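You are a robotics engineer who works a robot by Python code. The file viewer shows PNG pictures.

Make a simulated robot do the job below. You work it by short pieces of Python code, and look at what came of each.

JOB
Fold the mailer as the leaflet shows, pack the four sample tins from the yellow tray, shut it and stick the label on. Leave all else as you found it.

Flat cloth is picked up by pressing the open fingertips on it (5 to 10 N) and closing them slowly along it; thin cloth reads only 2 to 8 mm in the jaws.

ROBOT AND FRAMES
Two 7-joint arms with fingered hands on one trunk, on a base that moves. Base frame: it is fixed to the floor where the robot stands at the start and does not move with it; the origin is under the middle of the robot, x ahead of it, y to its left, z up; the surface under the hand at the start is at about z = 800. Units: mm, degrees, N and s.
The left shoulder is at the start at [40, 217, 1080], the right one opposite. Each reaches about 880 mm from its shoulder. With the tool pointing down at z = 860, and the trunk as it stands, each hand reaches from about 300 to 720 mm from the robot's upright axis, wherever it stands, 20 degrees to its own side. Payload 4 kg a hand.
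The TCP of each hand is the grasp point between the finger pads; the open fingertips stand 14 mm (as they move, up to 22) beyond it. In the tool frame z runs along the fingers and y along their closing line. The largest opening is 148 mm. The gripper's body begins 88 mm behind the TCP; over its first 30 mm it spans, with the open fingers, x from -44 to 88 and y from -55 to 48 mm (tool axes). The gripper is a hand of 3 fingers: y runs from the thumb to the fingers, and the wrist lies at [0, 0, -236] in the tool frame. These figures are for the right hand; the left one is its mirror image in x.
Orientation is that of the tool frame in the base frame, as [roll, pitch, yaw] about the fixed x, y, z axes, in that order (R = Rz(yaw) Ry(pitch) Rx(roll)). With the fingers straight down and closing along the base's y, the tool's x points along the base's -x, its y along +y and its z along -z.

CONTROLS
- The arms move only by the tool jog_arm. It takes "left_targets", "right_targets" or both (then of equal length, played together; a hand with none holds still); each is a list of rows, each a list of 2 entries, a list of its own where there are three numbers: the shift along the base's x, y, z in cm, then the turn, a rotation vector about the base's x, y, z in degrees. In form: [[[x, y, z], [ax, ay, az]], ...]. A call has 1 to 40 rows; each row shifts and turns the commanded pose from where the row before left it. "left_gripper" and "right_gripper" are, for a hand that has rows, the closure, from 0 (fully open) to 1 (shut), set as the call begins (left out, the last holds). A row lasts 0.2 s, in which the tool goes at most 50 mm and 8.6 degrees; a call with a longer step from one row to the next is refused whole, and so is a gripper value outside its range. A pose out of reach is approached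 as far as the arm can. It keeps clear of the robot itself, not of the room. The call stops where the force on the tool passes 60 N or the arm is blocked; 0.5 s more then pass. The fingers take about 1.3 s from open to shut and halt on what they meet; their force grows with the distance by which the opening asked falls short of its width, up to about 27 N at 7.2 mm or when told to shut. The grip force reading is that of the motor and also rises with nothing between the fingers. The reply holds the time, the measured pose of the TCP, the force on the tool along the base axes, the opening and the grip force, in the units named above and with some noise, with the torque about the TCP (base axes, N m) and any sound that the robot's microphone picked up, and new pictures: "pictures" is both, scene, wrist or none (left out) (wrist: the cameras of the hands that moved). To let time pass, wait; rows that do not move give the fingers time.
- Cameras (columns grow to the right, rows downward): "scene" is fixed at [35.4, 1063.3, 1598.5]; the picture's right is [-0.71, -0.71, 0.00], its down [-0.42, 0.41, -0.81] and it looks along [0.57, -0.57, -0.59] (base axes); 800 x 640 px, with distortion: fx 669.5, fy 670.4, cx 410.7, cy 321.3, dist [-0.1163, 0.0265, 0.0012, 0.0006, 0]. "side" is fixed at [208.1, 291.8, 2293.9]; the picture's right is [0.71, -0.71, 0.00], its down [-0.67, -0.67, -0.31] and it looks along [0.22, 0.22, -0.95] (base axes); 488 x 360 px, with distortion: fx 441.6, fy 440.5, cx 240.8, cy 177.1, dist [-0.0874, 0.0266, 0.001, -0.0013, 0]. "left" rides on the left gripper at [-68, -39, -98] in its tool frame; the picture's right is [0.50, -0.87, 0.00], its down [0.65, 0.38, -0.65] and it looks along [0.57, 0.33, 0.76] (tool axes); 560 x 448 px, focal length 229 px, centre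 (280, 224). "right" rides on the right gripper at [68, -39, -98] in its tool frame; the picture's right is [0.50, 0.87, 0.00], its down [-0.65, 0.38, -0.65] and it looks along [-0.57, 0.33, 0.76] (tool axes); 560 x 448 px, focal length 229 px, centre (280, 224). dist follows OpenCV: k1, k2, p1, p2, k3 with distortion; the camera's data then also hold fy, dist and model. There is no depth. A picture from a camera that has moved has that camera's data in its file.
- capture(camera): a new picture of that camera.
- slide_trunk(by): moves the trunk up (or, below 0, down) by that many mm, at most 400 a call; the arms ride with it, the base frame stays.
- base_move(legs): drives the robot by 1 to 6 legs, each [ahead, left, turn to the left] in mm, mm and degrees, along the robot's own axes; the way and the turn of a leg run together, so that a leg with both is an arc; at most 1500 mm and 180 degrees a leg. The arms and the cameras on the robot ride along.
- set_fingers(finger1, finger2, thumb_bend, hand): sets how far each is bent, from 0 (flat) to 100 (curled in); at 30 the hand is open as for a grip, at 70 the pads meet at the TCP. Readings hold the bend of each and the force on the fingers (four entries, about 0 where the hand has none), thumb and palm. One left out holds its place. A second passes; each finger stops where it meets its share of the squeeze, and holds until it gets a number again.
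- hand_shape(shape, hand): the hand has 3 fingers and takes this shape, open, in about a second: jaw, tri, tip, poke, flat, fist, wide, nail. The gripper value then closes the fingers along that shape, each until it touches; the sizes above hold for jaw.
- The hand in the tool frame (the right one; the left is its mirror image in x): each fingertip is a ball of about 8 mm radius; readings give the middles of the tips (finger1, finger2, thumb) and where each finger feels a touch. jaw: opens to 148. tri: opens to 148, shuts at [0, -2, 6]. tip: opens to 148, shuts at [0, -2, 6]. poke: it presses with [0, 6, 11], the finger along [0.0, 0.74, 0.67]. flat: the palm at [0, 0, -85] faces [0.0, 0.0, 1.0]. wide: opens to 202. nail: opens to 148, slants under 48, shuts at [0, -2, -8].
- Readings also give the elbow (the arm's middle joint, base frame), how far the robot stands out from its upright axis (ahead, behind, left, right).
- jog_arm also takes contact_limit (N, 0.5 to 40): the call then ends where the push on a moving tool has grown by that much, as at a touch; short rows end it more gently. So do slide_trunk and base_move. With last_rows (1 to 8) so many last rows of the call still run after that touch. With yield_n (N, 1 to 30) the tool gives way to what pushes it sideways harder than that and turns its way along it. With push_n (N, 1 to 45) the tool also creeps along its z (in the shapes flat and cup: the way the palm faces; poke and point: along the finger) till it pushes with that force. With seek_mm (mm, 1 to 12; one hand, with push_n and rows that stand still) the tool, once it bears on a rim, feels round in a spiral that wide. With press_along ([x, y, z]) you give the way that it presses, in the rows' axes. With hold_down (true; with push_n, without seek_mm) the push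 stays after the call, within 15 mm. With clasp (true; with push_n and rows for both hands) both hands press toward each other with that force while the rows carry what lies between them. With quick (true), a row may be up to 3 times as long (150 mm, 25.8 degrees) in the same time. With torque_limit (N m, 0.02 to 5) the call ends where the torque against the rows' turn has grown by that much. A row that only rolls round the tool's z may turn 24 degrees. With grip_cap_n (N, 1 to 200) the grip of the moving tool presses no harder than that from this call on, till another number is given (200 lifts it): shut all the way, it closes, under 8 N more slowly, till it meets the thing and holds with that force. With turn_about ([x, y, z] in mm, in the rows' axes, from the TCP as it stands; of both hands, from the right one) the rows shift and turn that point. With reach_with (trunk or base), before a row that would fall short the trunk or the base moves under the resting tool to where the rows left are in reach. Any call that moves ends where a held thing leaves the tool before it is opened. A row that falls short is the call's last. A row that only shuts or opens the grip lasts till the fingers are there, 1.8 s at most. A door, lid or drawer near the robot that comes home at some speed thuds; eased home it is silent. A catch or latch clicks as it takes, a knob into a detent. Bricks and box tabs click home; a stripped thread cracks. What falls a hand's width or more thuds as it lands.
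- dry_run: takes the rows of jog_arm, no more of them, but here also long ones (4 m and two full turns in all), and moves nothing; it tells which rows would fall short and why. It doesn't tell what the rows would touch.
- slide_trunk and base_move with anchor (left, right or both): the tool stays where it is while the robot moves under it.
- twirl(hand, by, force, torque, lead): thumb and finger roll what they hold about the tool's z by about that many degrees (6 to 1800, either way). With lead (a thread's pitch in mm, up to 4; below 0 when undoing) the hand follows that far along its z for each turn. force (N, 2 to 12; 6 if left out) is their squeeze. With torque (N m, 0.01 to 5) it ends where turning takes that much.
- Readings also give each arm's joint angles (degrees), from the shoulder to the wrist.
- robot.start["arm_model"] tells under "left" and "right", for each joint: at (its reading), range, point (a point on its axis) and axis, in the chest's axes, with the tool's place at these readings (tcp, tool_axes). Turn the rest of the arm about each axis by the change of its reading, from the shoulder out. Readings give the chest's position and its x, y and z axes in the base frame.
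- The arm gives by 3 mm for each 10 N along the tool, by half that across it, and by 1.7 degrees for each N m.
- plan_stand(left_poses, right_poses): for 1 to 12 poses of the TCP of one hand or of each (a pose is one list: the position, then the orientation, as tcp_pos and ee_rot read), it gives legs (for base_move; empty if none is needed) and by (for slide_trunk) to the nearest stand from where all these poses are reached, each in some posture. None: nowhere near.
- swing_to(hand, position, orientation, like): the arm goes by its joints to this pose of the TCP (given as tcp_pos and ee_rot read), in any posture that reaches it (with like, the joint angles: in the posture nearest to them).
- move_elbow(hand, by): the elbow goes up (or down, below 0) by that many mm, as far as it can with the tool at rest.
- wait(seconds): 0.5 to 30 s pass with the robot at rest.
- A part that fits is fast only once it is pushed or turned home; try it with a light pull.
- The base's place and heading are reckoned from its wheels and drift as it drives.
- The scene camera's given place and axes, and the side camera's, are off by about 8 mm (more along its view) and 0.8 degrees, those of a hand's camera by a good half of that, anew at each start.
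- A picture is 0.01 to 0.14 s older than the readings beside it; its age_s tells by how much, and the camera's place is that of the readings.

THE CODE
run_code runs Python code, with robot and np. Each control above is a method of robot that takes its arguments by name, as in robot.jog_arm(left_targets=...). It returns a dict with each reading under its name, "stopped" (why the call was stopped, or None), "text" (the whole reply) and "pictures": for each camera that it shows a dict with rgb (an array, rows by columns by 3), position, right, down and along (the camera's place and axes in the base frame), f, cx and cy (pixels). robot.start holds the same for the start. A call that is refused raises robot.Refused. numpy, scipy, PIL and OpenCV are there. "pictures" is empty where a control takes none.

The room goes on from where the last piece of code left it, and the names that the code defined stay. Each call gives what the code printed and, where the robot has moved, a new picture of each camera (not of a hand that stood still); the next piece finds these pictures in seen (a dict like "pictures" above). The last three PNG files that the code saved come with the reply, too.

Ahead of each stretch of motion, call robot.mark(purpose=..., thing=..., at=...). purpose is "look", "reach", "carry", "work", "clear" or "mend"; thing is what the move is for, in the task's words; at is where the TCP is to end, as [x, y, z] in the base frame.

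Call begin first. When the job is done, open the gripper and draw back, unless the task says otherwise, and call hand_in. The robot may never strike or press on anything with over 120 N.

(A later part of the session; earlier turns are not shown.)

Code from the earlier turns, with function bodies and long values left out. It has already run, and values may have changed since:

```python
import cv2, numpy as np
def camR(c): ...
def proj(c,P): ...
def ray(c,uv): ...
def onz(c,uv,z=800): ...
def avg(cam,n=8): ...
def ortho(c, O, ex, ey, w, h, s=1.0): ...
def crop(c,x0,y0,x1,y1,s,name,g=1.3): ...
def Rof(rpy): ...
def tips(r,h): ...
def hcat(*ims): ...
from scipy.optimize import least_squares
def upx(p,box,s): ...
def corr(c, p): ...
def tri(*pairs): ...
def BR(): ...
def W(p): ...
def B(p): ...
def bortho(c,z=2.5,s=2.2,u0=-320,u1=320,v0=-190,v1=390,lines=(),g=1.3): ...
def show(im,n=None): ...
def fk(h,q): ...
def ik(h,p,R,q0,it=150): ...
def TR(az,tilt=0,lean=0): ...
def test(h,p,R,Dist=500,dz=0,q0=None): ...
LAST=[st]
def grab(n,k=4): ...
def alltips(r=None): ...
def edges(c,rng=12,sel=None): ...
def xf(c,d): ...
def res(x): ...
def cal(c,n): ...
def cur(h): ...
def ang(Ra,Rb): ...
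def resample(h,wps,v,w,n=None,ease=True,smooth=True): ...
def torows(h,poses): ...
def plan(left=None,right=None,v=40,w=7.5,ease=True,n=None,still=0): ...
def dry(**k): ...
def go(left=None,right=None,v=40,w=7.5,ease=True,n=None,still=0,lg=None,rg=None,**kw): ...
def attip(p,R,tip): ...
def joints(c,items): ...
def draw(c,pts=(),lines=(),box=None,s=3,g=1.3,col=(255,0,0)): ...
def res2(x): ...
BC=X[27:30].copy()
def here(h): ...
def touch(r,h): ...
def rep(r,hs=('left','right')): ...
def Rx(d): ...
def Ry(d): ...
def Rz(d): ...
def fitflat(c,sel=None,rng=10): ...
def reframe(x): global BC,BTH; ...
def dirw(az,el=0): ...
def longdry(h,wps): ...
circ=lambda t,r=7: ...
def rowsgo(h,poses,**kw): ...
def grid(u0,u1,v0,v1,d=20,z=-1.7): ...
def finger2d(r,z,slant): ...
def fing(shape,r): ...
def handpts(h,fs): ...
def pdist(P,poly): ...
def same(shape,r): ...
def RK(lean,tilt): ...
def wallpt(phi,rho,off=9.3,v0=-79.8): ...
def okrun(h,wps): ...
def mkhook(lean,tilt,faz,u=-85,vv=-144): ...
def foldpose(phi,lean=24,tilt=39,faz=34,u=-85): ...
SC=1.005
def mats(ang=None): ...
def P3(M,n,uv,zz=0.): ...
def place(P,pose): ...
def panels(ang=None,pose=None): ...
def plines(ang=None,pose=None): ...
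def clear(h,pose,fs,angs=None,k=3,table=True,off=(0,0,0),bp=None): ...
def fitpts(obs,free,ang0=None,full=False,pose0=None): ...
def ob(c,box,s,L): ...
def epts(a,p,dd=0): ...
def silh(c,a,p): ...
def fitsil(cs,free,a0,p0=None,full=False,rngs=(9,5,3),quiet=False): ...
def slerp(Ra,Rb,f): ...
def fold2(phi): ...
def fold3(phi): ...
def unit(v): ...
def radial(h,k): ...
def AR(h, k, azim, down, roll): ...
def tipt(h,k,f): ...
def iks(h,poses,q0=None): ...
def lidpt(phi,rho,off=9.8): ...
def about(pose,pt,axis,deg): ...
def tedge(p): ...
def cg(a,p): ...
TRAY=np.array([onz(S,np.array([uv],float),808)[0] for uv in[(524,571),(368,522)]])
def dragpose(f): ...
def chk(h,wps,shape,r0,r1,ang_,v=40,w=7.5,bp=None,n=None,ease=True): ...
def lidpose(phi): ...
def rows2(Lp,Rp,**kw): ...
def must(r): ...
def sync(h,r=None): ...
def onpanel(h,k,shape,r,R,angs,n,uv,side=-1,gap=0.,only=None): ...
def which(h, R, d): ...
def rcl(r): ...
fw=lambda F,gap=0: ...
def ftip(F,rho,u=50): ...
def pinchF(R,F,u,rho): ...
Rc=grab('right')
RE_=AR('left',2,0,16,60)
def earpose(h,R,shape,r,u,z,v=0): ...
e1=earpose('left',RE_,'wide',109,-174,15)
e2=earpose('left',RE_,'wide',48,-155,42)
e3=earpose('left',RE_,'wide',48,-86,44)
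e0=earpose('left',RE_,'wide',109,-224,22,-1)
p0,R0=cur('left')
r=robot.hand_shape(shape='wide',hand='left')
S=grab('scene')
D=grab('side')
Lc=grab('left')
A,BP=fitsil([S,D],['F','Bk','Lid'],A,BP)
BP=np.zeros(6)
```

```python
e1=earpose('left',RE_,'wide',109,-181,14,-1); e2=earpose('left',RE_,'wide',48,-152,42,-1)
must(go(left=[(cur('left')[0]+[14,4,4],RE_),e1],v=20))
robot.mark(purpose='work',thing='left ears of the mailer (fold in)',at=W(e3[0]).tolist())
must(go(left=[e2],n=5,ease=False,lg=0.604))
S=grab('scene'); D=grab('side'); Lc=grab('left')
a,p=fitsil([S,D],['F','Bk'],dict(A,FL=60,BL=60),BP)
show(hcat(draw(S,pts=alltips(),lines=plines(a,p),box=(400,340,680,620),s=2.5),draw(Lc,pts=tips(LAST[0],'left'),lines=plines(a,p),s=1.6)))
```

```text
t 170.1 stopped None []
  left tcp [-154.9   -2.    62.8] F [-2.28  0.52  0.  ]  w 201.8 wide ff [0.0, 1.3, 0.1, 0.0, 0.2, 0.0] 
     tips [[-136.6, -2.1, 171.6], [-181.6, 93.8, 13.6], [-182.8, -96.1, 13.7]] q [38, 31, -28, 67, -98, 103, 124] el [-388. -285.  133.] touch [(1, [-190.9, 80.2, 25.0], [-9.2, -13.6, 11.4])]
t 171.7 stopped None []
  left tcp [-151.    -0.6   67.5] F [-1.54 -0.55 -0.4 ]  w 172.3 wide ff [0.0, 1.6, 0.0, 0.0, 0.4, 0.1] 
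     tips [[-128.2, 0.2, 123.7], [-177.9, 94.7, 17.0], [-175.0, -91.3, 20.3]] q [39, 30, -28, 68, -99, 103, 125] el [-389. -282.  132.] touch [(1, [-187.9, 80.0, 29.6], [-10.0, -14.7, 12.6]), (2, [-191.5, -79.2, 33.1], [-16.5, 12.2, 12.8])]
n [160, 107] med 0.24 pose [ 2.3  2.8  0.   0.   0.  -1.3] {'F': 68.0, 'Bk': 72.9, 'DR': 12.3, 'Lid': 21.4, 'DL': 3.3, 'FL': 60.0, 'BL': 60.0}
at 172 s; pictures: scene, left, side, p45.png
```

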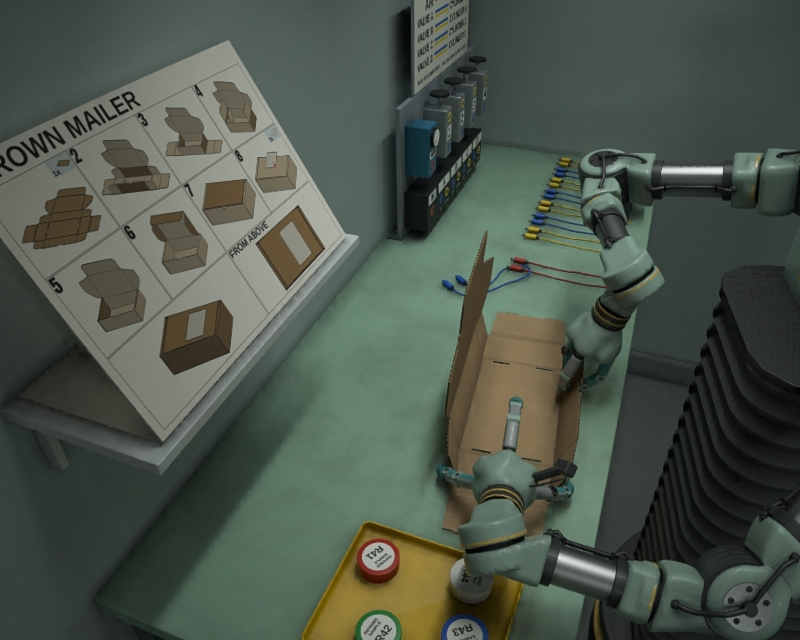

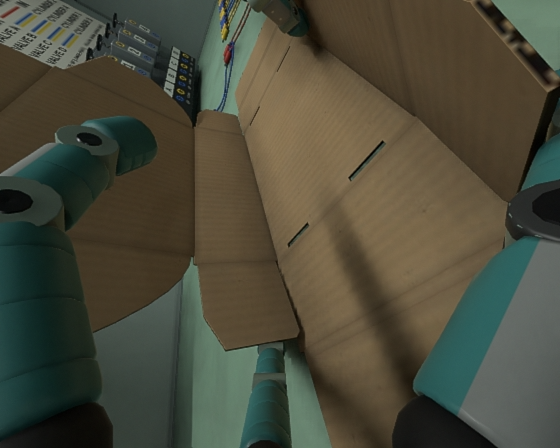

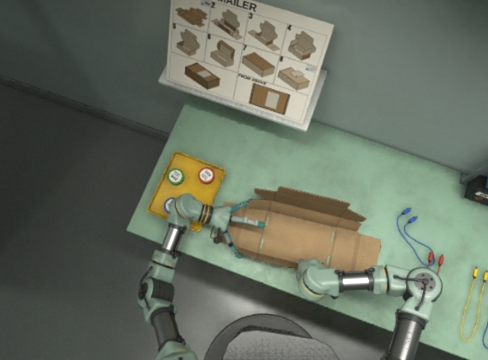

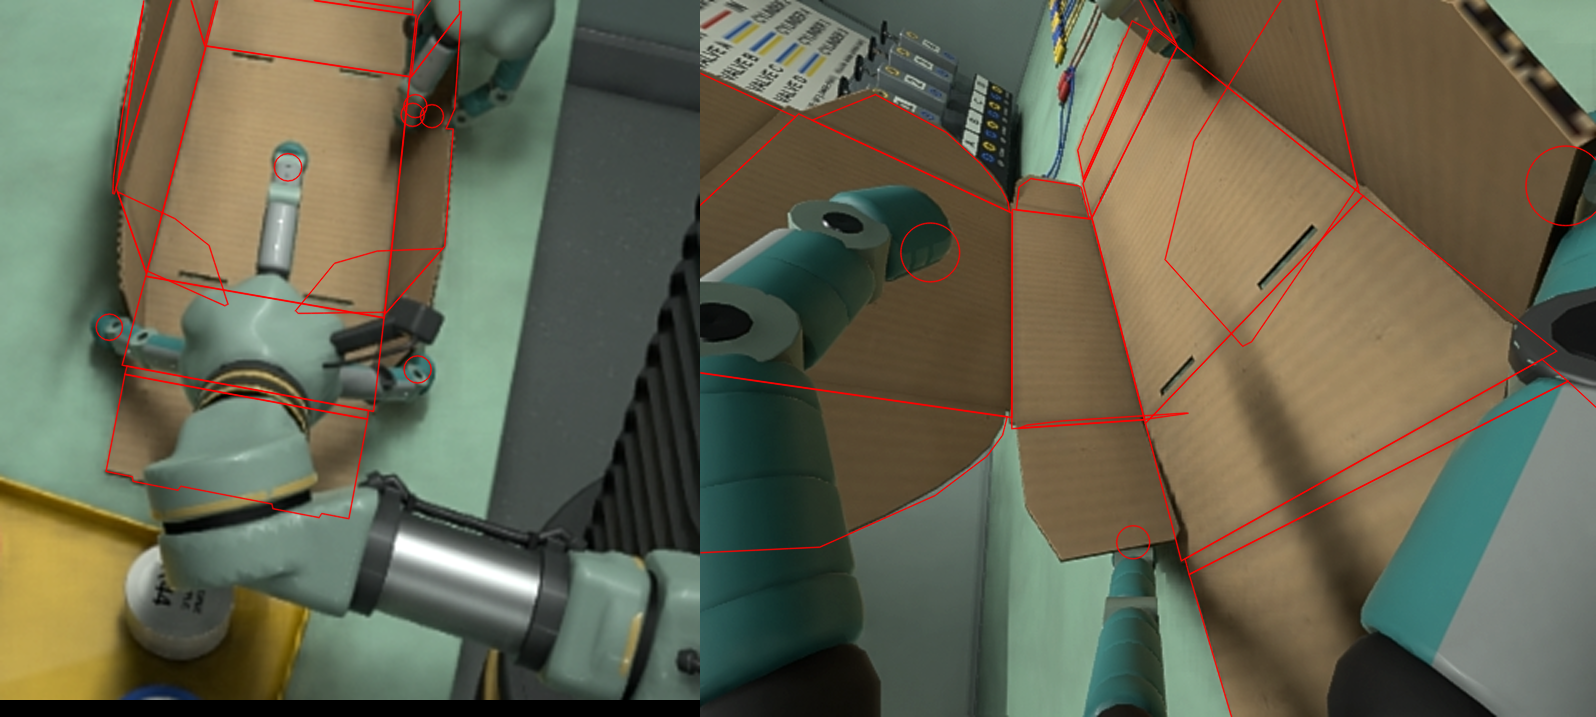

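```python
print(LAST[0]['text'])
c=robot.capture(camera='left'); print(c.keys()); print(c['text'][:1500])
```

```text
clock: 171.7
left_tcp_pos: [415.4, 478.2, 869.5]
left_ee_rot: [119.9, 56.6, 58.4]
left_force: [-1.3, 1.0, -0.4]
left_wrist_torque: [0.05, 0.05, 0.06]
left_grip_width: 172.3
left_finger_force: 0.1
left_shape: wide
left_bend: [42.0, 4.0, 2.0]
left_finger forces: [0.0, 1.6, 0.0, 0.0, 0.4, 0.1]
left_fingertips: [[-52.0, 30.6, 6.5], [95.8, 54.9, -12.1], [0.0, -104.6, -10.1]]
left_touch: [-, [80.4, 46.8, -25.2], [-0.7, -90.2, -29.5]]
left_joint angles: [38.6, 30.5, -27.9, 68.2, -98.6, 102.7, 124.7]
left_elbow: [49.9, 525.4, 934.5]
right_tcp_pos: [456.5, 262.6, 833.9]
right_ee_rot: [-171.1, 14.6, -116.0]
right_force: [0.2, -1.6, 12.7]
right_still pressing with: 13
right_wrist_torque: [0.0, -0.04, -0.02]
right_grip_width: 0.0
right_finger_force: 21.6
right_shape: jaw
right_bend: [69.0, 71.0, 70.0]
right_finger forces: [22.0, 0.0, 0.1, 0.0, 0.0, 0.0]
right_fingertips: [[8.9, 5.9, 5.2], [-6.8, 4.3, 5.0], [0.0, -3.9, 5.3]]
right_touch: [[4.5, 3.7, 4.5], -, -]
right_joint angles: [79.2, 23.6, -99.7, 122.6, -156.9, 107.4, 132.0]
right_elbow: [581.6, 15.8, 1102.0]
left joints allow a turn about the tool's z of: [290.0, -50.0]
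trunk travel left (down, up): [-340.0, 165.0]
robot x, y, heading: [73.2, 50.7, 37.2]
stands out: [636.0, 276.0, 466.0, 397.0]
chest position: [77.1, 59.7, 1168.8]
chest axes: [[0.798, 0.6027, -0.0033], [-0.6027, 0.798, -0.0011], [0.002, 0.0029, 1.0]]
dict_keys(['stopped', 'text', 'taken', 'pictures'])
taken
at 172 s; pictures: none, as the robot has not moved
```

```python
reframe([p[0],p[1],p[5]]); BP=np.zeros(6); A.update(F=a['F'],Bk=a['Bk'])
r=robot.set_fingers(finger1=48,finger2=48,thumb_bend=48,hand='left'); rep(r); print(r['left_bend'])
S=grab('scene'); D=grab('side'); Lc=grab('left')
a,p=fitsil([S,D],['F','Bk'],dict(A,FL=55,BL=55),BP)
show(hcat(draw(S,pts=alltips(),lines=plines(a,p),box=(400,340,680,620),s=2.5),draw(Lc,pts=tips(LAST[0],'left'),lines=plines(a,p),s=1.6)))
```

```text
t 173.2 stopped None []
  left tcp [-152.8   -7.1   67.4] F [-2.29 -0.01 -0.63] mean w 89.2 fingers ff [0.0, 1.2, 0.1, 0.0, 1.2, 0.0] 
     tips [[-132.9, -7.3, 113.5], [-170.9, 76.1, 21.7], [-154.0, -68.6, 30.7]] q [39, 30, -28, 68, -98, 103, 124] el [-385. -291.  133.] touch [(1, [-182.6, 65.0, 31.6], [-11.7, -11.1, 9.9]), (2, [-150.3, -63.6, 32.7], [3.7, 5.0, 2.1])]
  right tcp [ 52.1 -83.7  31.5] F [ 1.62 -0.28 12.33] mean w 0.0 jaw ff [21.3, 0.1, 0.0, 0.0, 0.0, 0.1] 
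     tips [[51.6, -92.4, 23.4], [44.8, -78.8, 27.8], [55.3, -80.2, 25.8]] q [79, 24, -100, 123, -157, 107, 132] el [ 326. -109.  296.] touch [(0, [50.6, -88.3, 24.4], [-1.0, 4.0, 1.1])]
[48.0, 17.0, 34.0]
n [175, 128] med 0.29 pose [ 2.3  3.3  0.   0.   0.  -1.7] {'F': 65.9, 'Bk': 72.6, 'DR': 12.3, 'Lid': 21.4, 'DL': 3.3, 'FL': 55.0, 'BL': 55.0}
at 174 s; pictures: scene, left, side, p46.png
```

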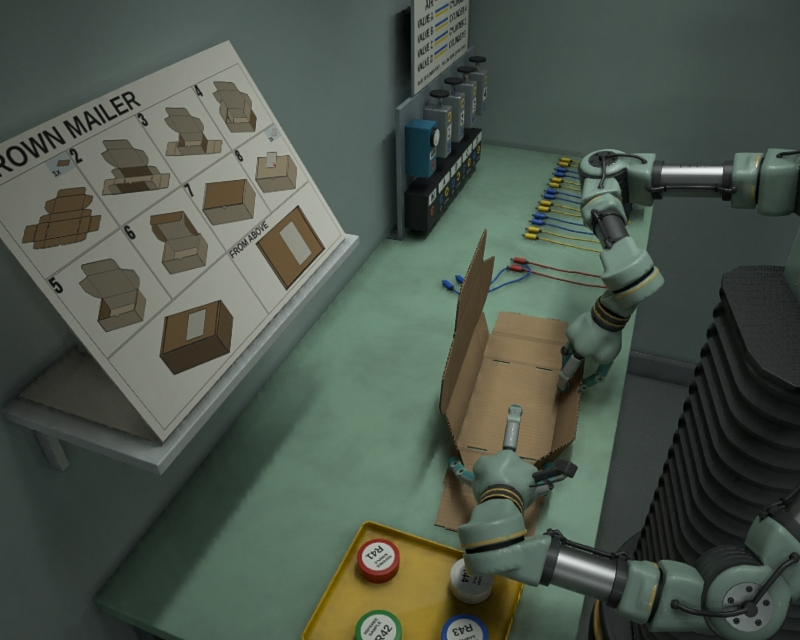

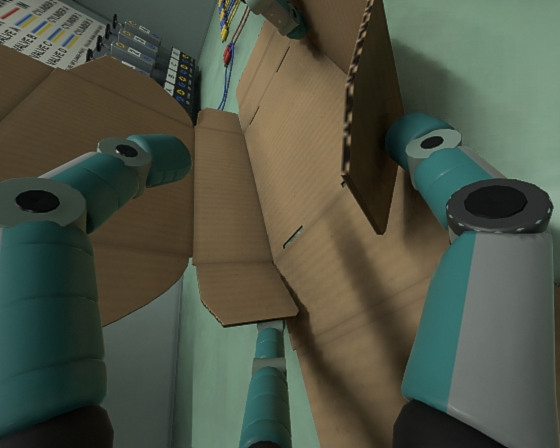

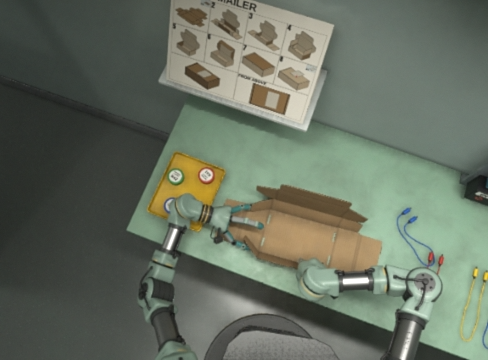

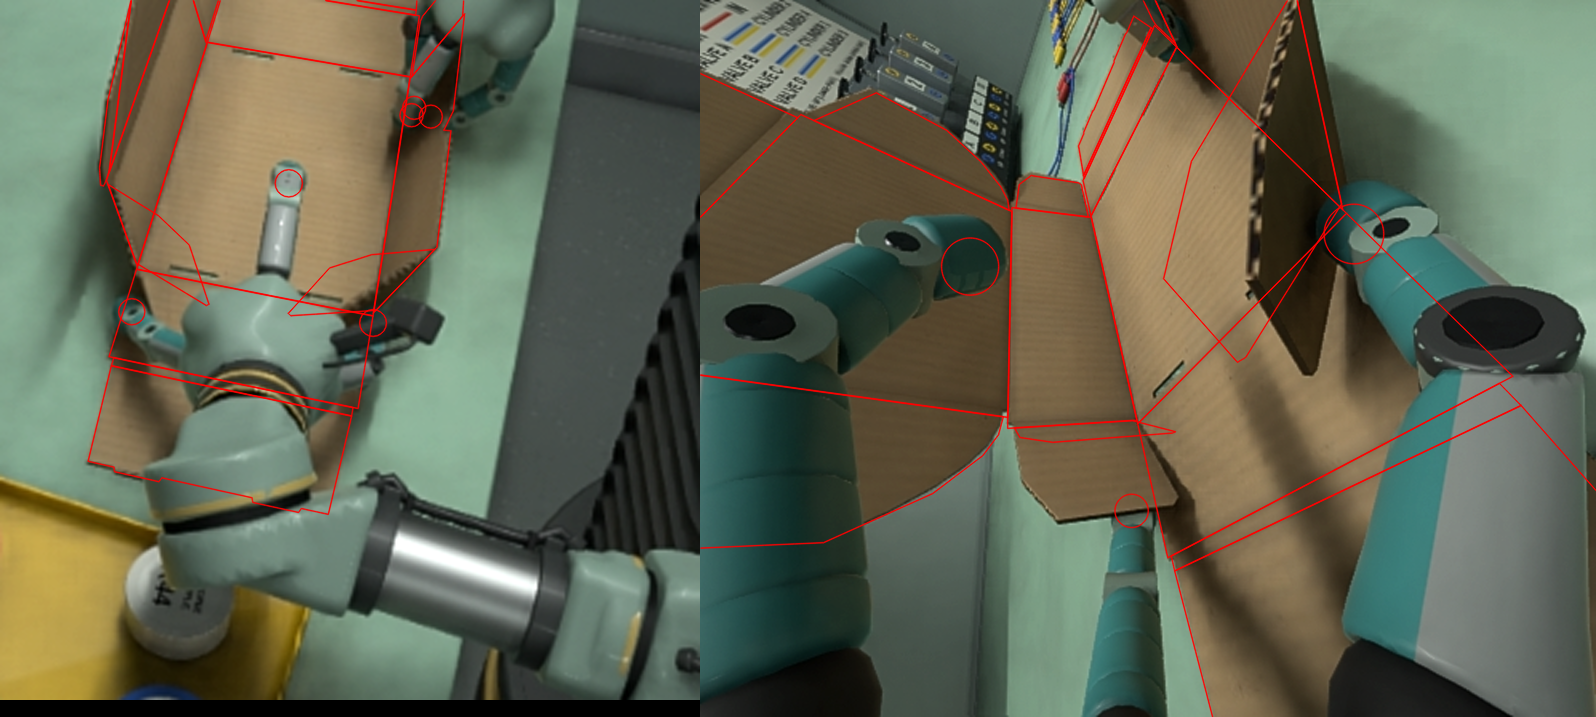

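```python
reframe([p[0],p[1],p[5]]); BP=np.zeros(6); A.update(F=a['F'],Bk=a['Bk'])
r=robot.set_fingers(finger1=48,finger2=48,thumb_bend=48,hand='left'); rep(r); print(r['left_bend'])
S=grab('scene'); D=grab('side'); Lc=grab('left')
a,p=fitsil([S,D],['F','Bk'],dict(A,FL=55,BL=55),BP)
show(hcat(draw(S,pts=alltips(),lines=plines(a,p),box=(400,340,680,620),s=2.5),draw(Lc,pts=tips(LAST[0],'left'),lines=plines(a,p),s=1.6)))
```

```text
t 174.5 stopped None []
  left tcp [-154.7  -15.    67.5] F [-1.38  0.26 -0.94] mean w 76.6 fingers ff [0.0, 1.1, 0.1, 0.0, 1.2, 0.0] 
     tips [[-135.0, -14.4, 113.7], [-166.4, 59.0, 24.8], [-151.6, -63.5, 36.9]] q [39, 30, -28, 68, -98, 103, 124] el [-378. -307.  133.] touch [(1, [-162.6, 52.7, 26.6], [3.8, -6.3, 1.7]), (2, [-145.4, -60.4, 40.4], [6.1, 3.1, 3.5])]
  right tcp [ 52.3 -85.7  31.4] F [ 1.03 -0.66 13.55] mean w 0.0 jaw ff [21.6, 0.0, 0.1, 0.0, 0.0, 0.1] 
     tips [[52.1, -94.3, 23.3], [44.9, -81.0, 27.7], [55.5, -82.1, 25.7]] q [79, 24, -100, 123, -157, 107, 132] el [ 327. -103.  296.] touch [(0, [51.4, -90.8, 24.9], [-0.7, 3.5, 1.6])]
[48.0, 27.0, 39.0]
n [168, 128] med 0.27 pose [ 0.4  0.1  0.   0.   0.  -0.1] {'F': 65.4, 'Bk': 73.0, 'DR': 12.3, 'Lid': 21.4, 'DL': 3.3, 'FL': 55.0, 'BL': 55.0}
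at 175 s; pictures: scene, left, side, p47.png
```

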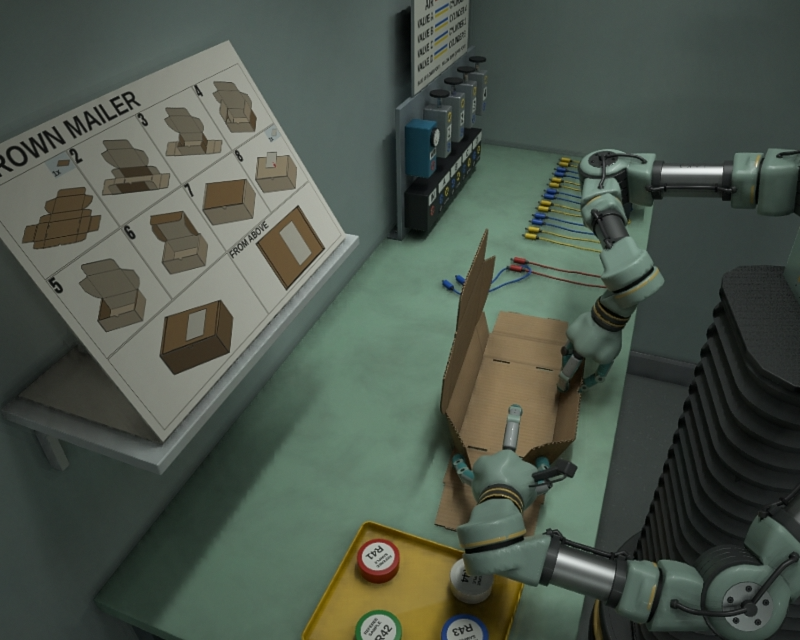

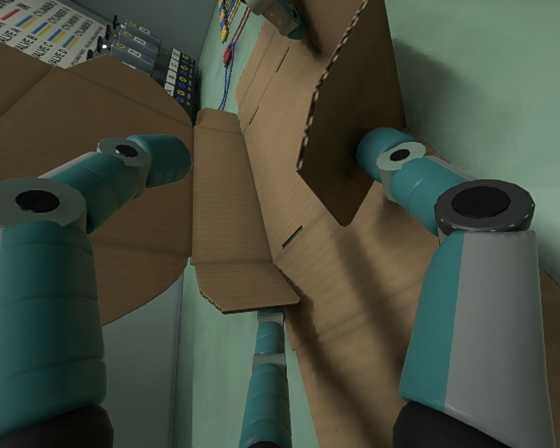

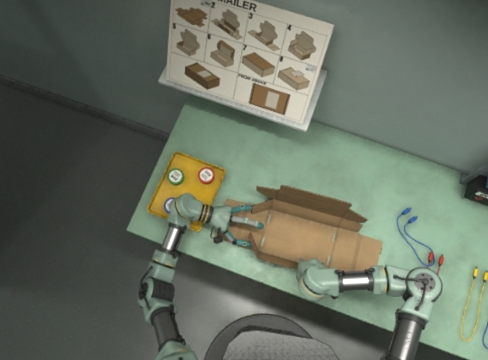

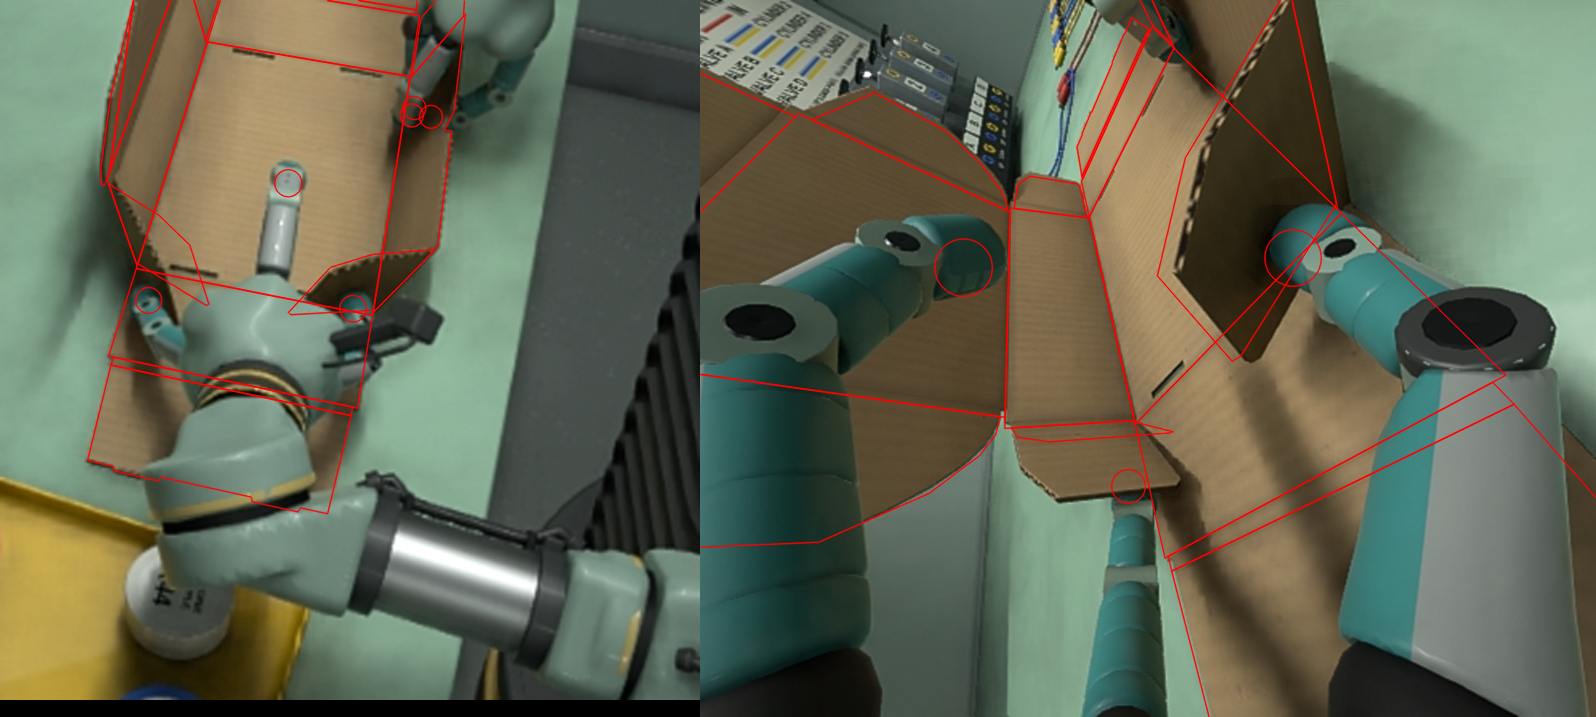

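```python
reframe([p[0],p[1],p[5]]); BP=np.zeros(6); A.update(F=a['F'],Bk=a['Bk'])
p0,R0=cur('left')
must(go(left=[(p0+[22,5,2],slerp(R0,RE_,0.5))],n=9,ease=False)); print(LAST[0]['left_bend'])
def earang(t,key):
    M=mats(A); n='F' if key[0]=='F' else 'Bk'; q=np.linalg.inv(M[n])@np.r_[t/SC,1]; du=abs(q[0])-117; d=np.hypot(du,q[2])
    return round(float(np.degrees(np.arctan2(q[2],du)+np.arcsin(min(1,10.5/d)))),1),round(float(d),1),round(float(abs(q[1])-76),1)
T=B(tips(LAST[0],'left')); print(earang(T[1],'BL'),earang(T[2],'FL'))
S=grab('scene'); D=grab('side'); Lc=grab('left')
a,p=fitsil([S,D],['F','Bk'],dict(A,FL=earang(T[2],'FL')[0],BL=earang(T[1],'BL')[0]),BP)
show(hcat(draw(S,pts=alltips(),lines=plines(a,p),box=(400,340,680,620),s=2.5),draw(Lc,pts=tips(LAST[0],'left'),lines=plines(a,p),s=1.6)))
```

```text
t 176.7 stopped None []
  left tcp [-135.9  -10.    69.1] F [-4.12  0.04  0.3 ]  w 76.5 fingers ff [0.1, 2.2, 0.0, 0.0, 1.7, 0.0] 
     tips [[-115.8, -10.0, 115.2], [-146.4, 64.4, 26.8], [-134.0, -58.4, 38.3]] q [40, 28, -29, 68, -99, 102, 126] el [-368. -297.  131.] touch [(1, [-141.5, 60.5, 28.2], [4.9, -3.9, 1.3]), (2, [-126.5, -63.2, 39.2], [7.5, -4.8, 0.9])]
[48.0, 27.0, 39.0]
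(51.4, 34.5, 22.1) (80.0, 36.0, 27.2)
n [164, 133] med 0.27 pose [-0.3 -0.1  0.   0.   0.   0. ] {'F': 65.4, 'Bk': 72.6, 'DR': 12.3, 'Lid': 21.4, 'DL': 3.3, 'FL': 80.0, 'BL': 51.4}
at 177 s; pictures: scene, left, side, p48.png
```

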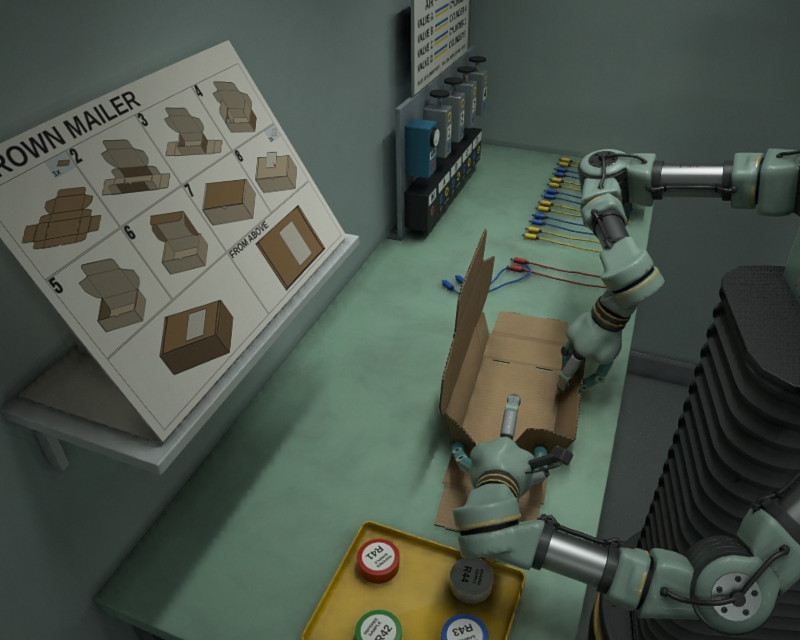

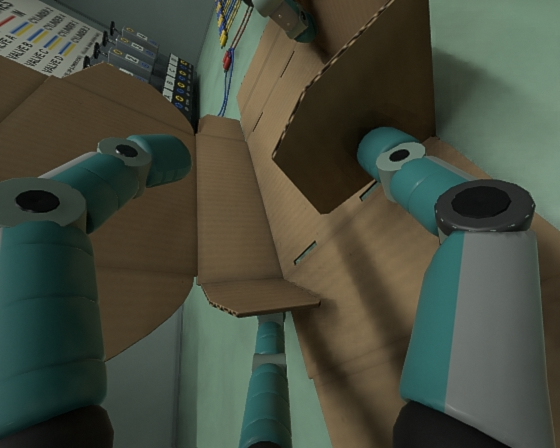

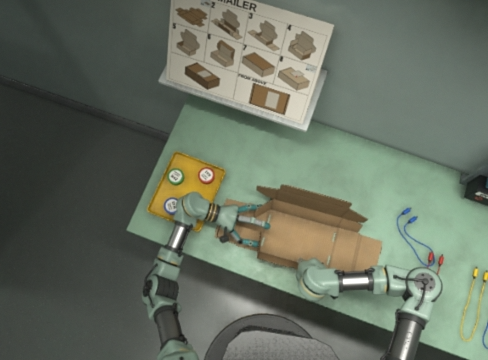

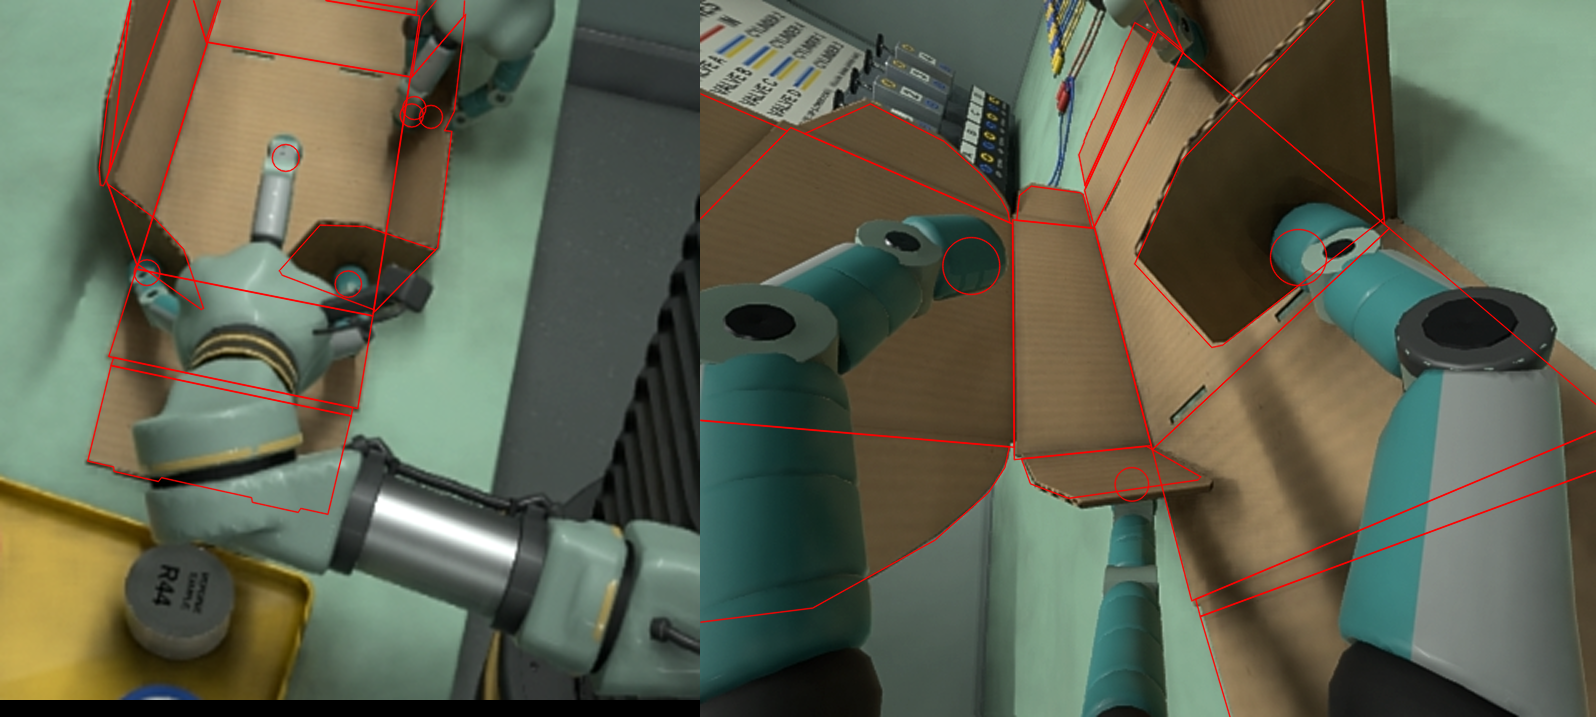

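```python
r=robot.set_fingers(finger2=46,hand='left'); rep(r,['left']); print(r['left_bend'])
T=B(tips(LAST[0],'left')); print(earang(T[1],'BL'),earang(T[2],'FL'))
```

```text
t 177.6 stopped None []
  left tcp [-134.4  -11.    69.1] F [-3.29  1.    0.18] mean w 76.5 fingers ff [0.0, 1.7, 0.0, 0.0, 1.7, 0.0] 
     tips [[-114.4, -11.0, 115.2], [-143.9, 60.3, 28.6], [-132.5, -59.4, 38.4]] q [40, 28, -29, 68, -99, 102, 125] el [-366. -299.  135.] touch [(1, [-138.4, 55.5, 29.7], [5.6, -4.8, 1.1]), (2, [-124.3, -64.1, 39.0], [8.2, -4.6, 0.6])]
[48.0, 30.0, 41.0]
(59.3, 35.3, 22.6) (82.2, 34.6, 27.7)
at 178 s; pictures: scene, side
```

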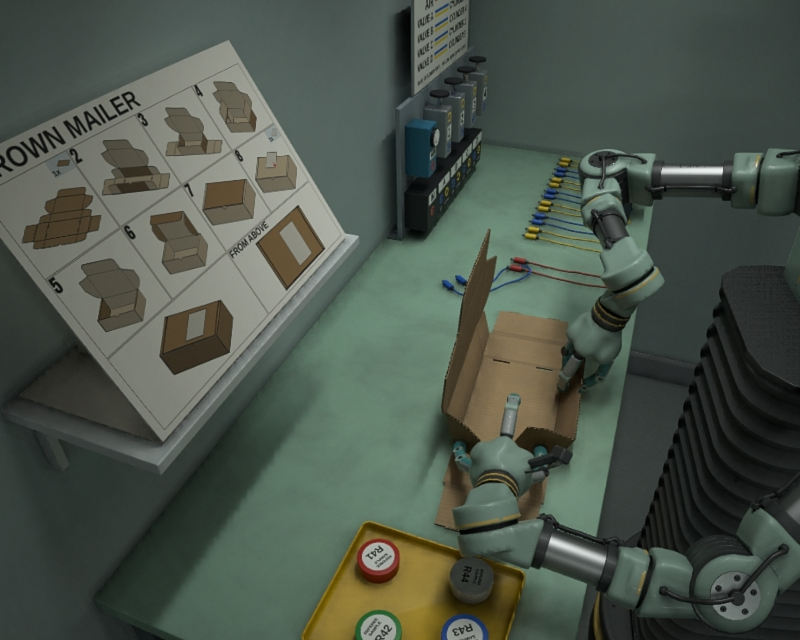

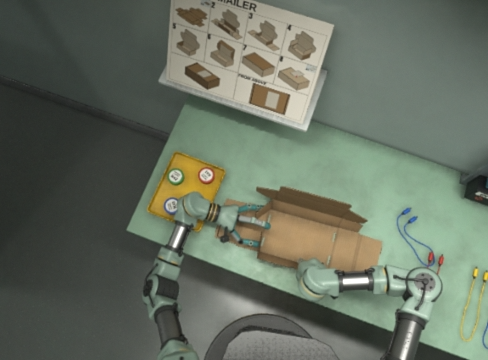

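```python
r=LAST[0]; TTl=np.array(r['left_fingertips']); p0,R0=cur('left'); off=B(r['left_tcp_pos'])-p0
def tipsat(p,R): return p+off+TTl@R.T
def solve(th,z,v):
    def f(x):
        T=tipsat(np.array([x[0],v,z]),Rz(x[1])@R0); return [earang2(T[1],'BL')-th,earang2(T[2],'FL')-th]
    s=least_squares(f,[-110,-4]); return np.array([s.x[0],v,z]),Rz(s.x[1])@R0,s.x[1]
def earang2(t,key):
    M=mats(A); n='F' if key[0]=='F' else 'Bk'; q=np.linalg.inv(M[n])@np.r_[t/SC,1]; du=abs(q[0])-117; d=np.hypot(du,q[2])
    return np.degrees(np.arctan2(q[2],du)+np.arcsin(min(1,9.5/d)))
print(p0,off)
w1=solve(95,80,-14); w2=solve(131,83,-14)
for w_ in (w1,w2):
    T=tipsat(*w_[:2]); print(w_[0].round(1),round(w_[2],1),T.round(1).tolist(),earang(T[1],'BL'),earang(T[2],'FL'))
print(clear('left',w2[:2],[fing('jaw',49),fing('jaw',82),fing('jaw',62)],dict(A,FL=131,BL=131),k=5))
must(go(left=[w1[:2],w2[:2]],v=8,still=1))
T=B(tips(LAST[0],'left')); print(earang(T[1],'BL'),earang(T[2],'FL'))
S=grab('scene'); D=grab('side'); Lc=grab('left')
a,p=fitsil([S,D],['F','Bk'],dict(A,FL=earang(T[2],'FL')[0],BL=earang(T[1],'BL')[0]),BP)
show(hcat(draw(S,pts=alltips(),lines=plines(a,p),box=(400,340,680,620),s=2.5),draw(Lc,pts=tips(LAST[0],'left'),lines=plines(a,p),s=1.6)))
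```

```text
[-133.52  -10.68   68.72] [-0.88 -0.27  0.35]
[-120.9  -14.    80. ] -5.2 [[-101.9, -16.1, 126.5], [-124.6, 57.6, 39.9], [-124.3, -62.7, 49.6]] (97.0, 30.3, 32.5) (96.8, 33.6, 39.2)
[-98.2 -14.   83. ] -3.8 [[-79.2, -15.7, 129.5], [-103.7, 57.5, 42.9], [-100.4, -62.8, 52.6]] (132.8, 33.4, 35.3) (132.6, 38.2, 42.0)
[('f1tip/BL', -2.4), ('f2tip/FL', -1.6), ('f2d/FL', 9.6), ('f1d/BL', 10.2), ('f2m/FL', 14.2)]
t 179.4 stopped None []
  left tcp [-98.6 -13.9  82.8] F [-1.96 -1.42  0.7 ]  w 76.0 fingers ff [0.0, 1.1, 0.0, 0.0, 1.1, 0.1] 
     tips [[-78.7, -15.5, 128.9], [-102.4, 56.1, 42.8], [-99.9, -62.2, 51.8]] q [42, 26, -32, 70, -100, 102, 128] el [-351. -290.  135.] touch [(1, [-95.4, 63.7, 41.5], [7.0, 7.6, -1.3]), (2, [-91.0, -69.8, 52.9], [8.9, -7.6, 1.0])]
(132.9, 35.2, 34.8) (133.0, 38.5, 41.0)
n [189, 161] med 0.28 pose [ 1.2  1.9  0.   0.   0.  -0.9] {'F': 62.7, 'Bk': 66.0, 'DR': 12.3, 'Lid': 21.4, 'DL': 3.3, 'FL': 133.0, 'BL': 132.9}
at 179 s; pictures: scene, left, side, p49.png
```

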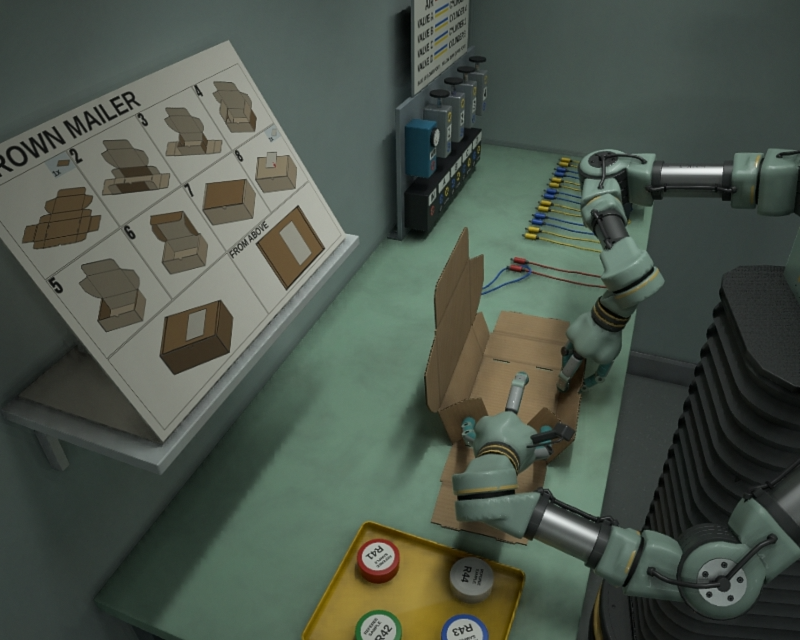

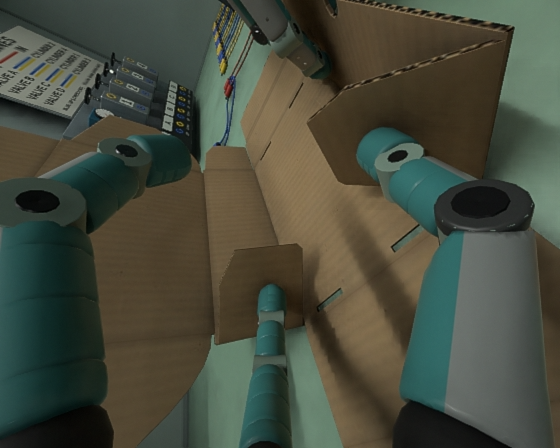

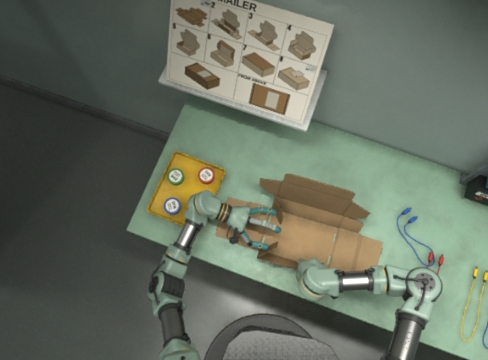

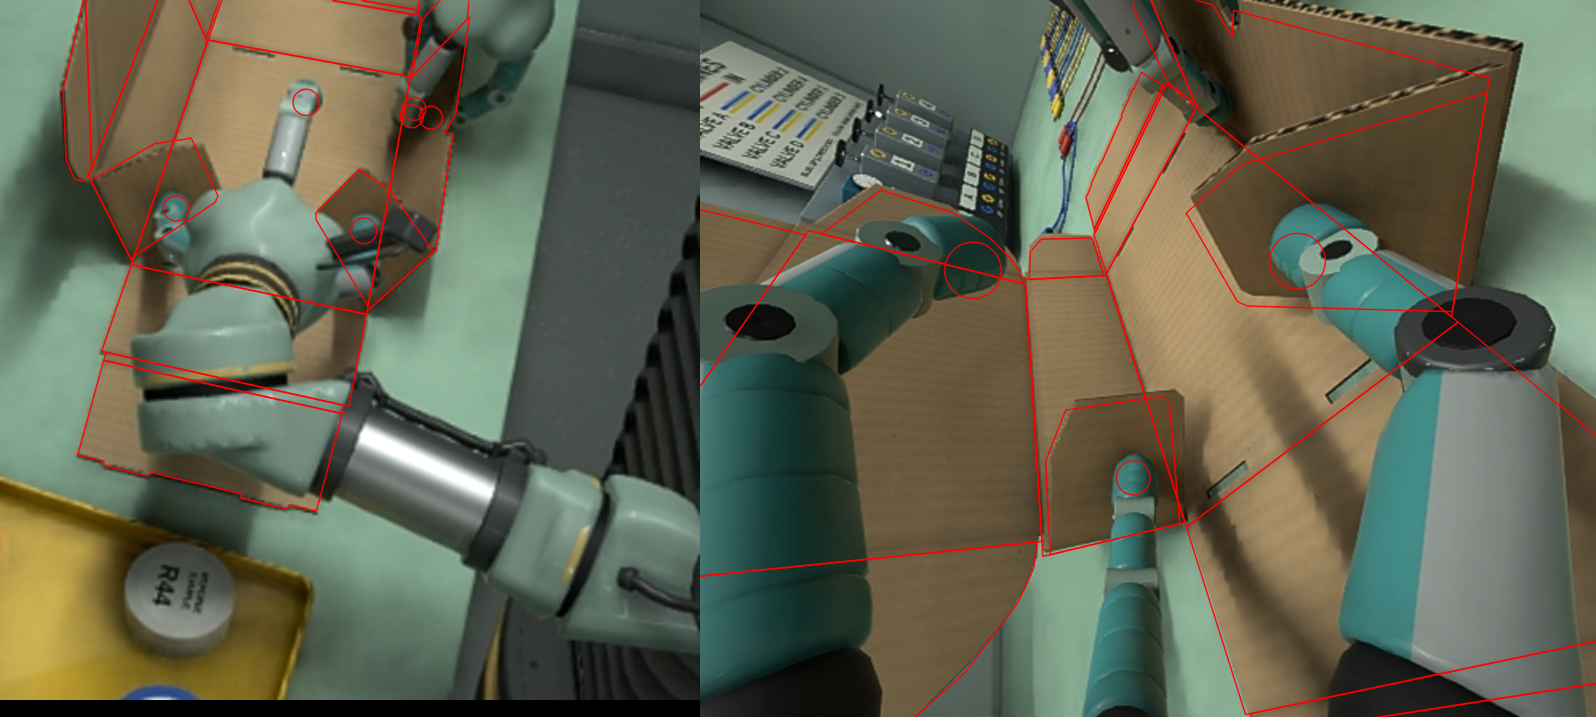

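```python
reframe([p[0],p[1],p[5]]); BP=np.zeros(6); A.update(F=a['F'],Bk=a['Bk'])
p0,R0=cur('left')
RU=AR('left',1,50,20,0); T62=tipt('left',1,fing('jaw',62))
wait_=attip([-235-26,-55-40,11],RU,T62); under=attip([-232,-54,10],RU,T62)
ret=(p0+[-80,-4,4],R0)
mid=(np.array([-250,-60,105.]),slerp(R0,RU,0.55))
print(okrun('left',[ret,mid,wait_,under])); print(iks('left',[ret,mid,wait_,under]))
print(B(TRAY).round(), tedge([-261,-95]))
robot.mark(purpose='clear',thing='left ears of the mailer',at=W(ret[0]).tolist())
must(go(left=[ret],v=20))
S=grab('scene'); D=grab('side'); Lc=grab('left')
A,BP=fitsil([S,D],['F','Bk'],dict(A,F=66,Bk=72,FL=70,BL=70),BP)
show(hcat(draw(S,pts=alltips(),lines=plines(A,BP),box=(400,340,680,620),s=2.5),draw(Lc,pts=tips(LAST[0],'left'),lines=plines(A,BP),s=1.6)))
```

```text
OK
[([46, 32, -34, 59, -97, 112, 114], 0, [-382, -295, 165]), ([28, 58, -39, 91, -54, 59, 169], 0, [-484, -441, 195]), ([41, 73, -74, 114, 10, 5, 169], 0, [-520, -471, 272]), ([49, 66, -81, 111, 15, 0, 169], 0, [-508, -426, 259])]
[[-322.  -74.    6.]
 [-306.  155.    6.]] 71.33075531656982
t 180.8 stopped stopped in row 5 (left hand): the held thing left the tool; the commanded pose is now the measured one ['stopped in row 5 (left hand): the held thing left the tool; the commanded pose is now the measured one']
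  left tcp [-135.3  -17.9   83.2] F [-0.6  -0.47  0.7 ]  w 65.6 fingers ff [0.0, 0.3, 0.0, 0.0, 0.5, 0.0] 
     tips [[-115.5, -19.0, 129.4], [-137.8, 46.3, 46.5], [-134.4, -56.6, 59.6]] q [43, 29, -31, 66, -99, 107, 122] el [-364. -298.  142.] touch [(1, [-130.5, 44.9, 45.8], [7.3, -1.4, -0.7]), (2, [-125.9, -59.5, 59.7], [8.5, -3.0, 0.1])]
Traceback (most recent call last):
  File "code95", line 10, in <module>
    must(go(left=[ret],v=20))
    ~~~~^^^^^^^^^^^^^^^^^^^^^
  File "code67", line 3, in must
    if r['stopped']: raise RuntimeError(r['stopped'])
                     ^^^^^^^^^^^^^^^^^^^^^^^^^^^^^^^^
RuntimeError: stopped in row 5 (left hand): the held thing left the tool; the commanded pose is now the measured one
at 181 s; pictures: scene, left, side
```

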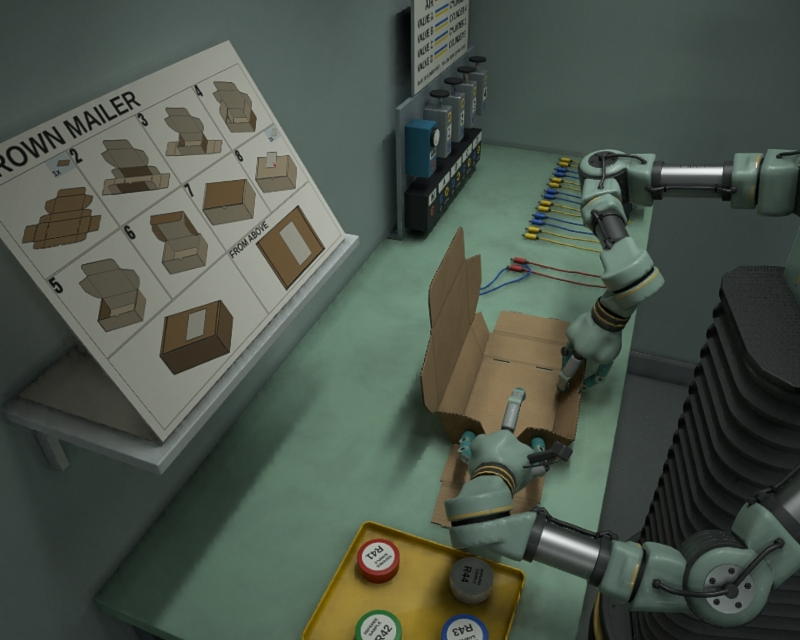

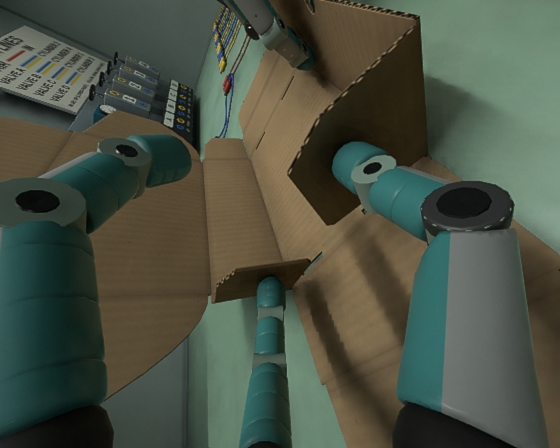

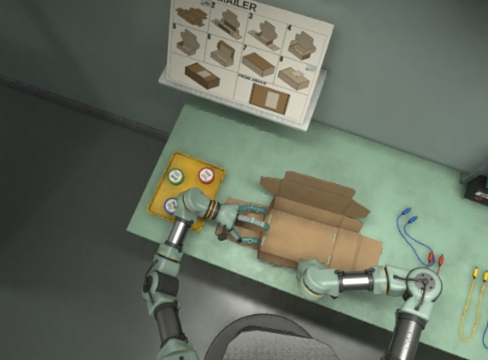

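```python
must(go(left=[ret],v=20,lg=0.586))
S=grab('scene'); D=grab('side'); Lc=grab('left')
A,BP=fitsil([S,D],['F','Bk','Lid'],dict(A,F=63,Bk=66,FL=70,BL=70),BP)
show(hcat(draw(S,pts=alltips(),lines=plines(A,BP),box=(400,340,680,620),s=2.5),draw(Lc,pts=tips(LAST[0],'left'),lines=plines(A,BP),s=1.6)))
p0,R0=cur('left')
for k_,azm,dn in [(2,50,20),(2,35,20),(2,60,25),(1,35,20)]:
    RU=AR('left',k_,azm,dn,0); T62=tipt('left',k_,fing('jaw',62))
    wait_=attip([-235-22,-55-40,11],RU,T62); under=attip([-232,-54,10],RU,T62); top=attip([-125,-50,118],RU,T62)
    mid=(np.array([-250,-60,105.]),slerp(R0,RU,0.55))
    print(k_,azm,dn,okrun('left',[mid,wait_,under,top])); print(iks('left',[mid,wait_,under,top]))
```

```text
t 183.1 stopped None []
  left tcp [-175.6  -21.9   86.6] F [-0.77 -0.15 -0.1 ]  w 83.5 wide ff [0.0, 0.1, 0.1, 0.0, 0.1, 0.0] 
     tips [[-156.2, -23.5, 132.0], [-174.7, 20.9, 61.7], [-178.0, -65.1, 60.4]] q [45, 32, -33, 62, -98, 111, 116] el [-383. -300.  159.] touch None
n [189, 158] med 0.32 pose [-0.6  0.3  0.   0.   0.  -0. ] {'F': 62.6, 'Bk': 65.5, 'DR': 12.3, 'Lid': 19.7, 'DL': 3.3, 'FL': 70.0, 'BL': 70.0}
2 50 20 OK
[([22, 46, -12, 96, -99, 84, 124], 0, [-442, -427, 138]), ([-1, 40, 1, 115, -111, 57, 123], 0, [-406, -524, 88]), ([7, 37, -6, 111, -117, 58, 127], 0, [-393, -480, 79]), ([22, 31, -17, 130, -147, 74, 157], 0, [-371, -395, 85])]
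2 35 20 OK
[([28, 45, -17, 87, -96, 93, 110], 0, [-441, -402, 148]), ([7, 43, -4, 104, -98, 71, 101], 0, [-423, -489, 104]), ([15, 39, -10, 100, -102, 70, 103], 0, [-409, -446, 98]), ([27, 35, -18, 120, -122, 72, 138], 0, [-393, -382, 108])]
2 60 25 OK
[([21, 47, -11, 102, -105, 81, 135], 0, [-446, -434, 141]), ([-1, 41, -3, 123, -133, 56, 148], 0, [-410, -524, 91]), ([7, 37, -10, 119, -140, 58, 150], 0, [-392, -478, 78]), ([27, 32, -23, 133, -161, 82, 169], 11, [-375, -375, 97])]
1 35 20 OK
[([23, 37, -4, 83, -101, 102, 169], 0, [-404, -403, 108]), ([18, 7, 38, 95, -161, 144, 169], 38, [-251, -388, 32]), ([23, 4, 35, 89, -161, 138, 169], 47, [-238, -358, 42]), ([25, -7, 33, 101, -161, 142, 169], 114, [-166, -333, 48])]
at 183 s; pictures: scene, left, side, p50.png
```

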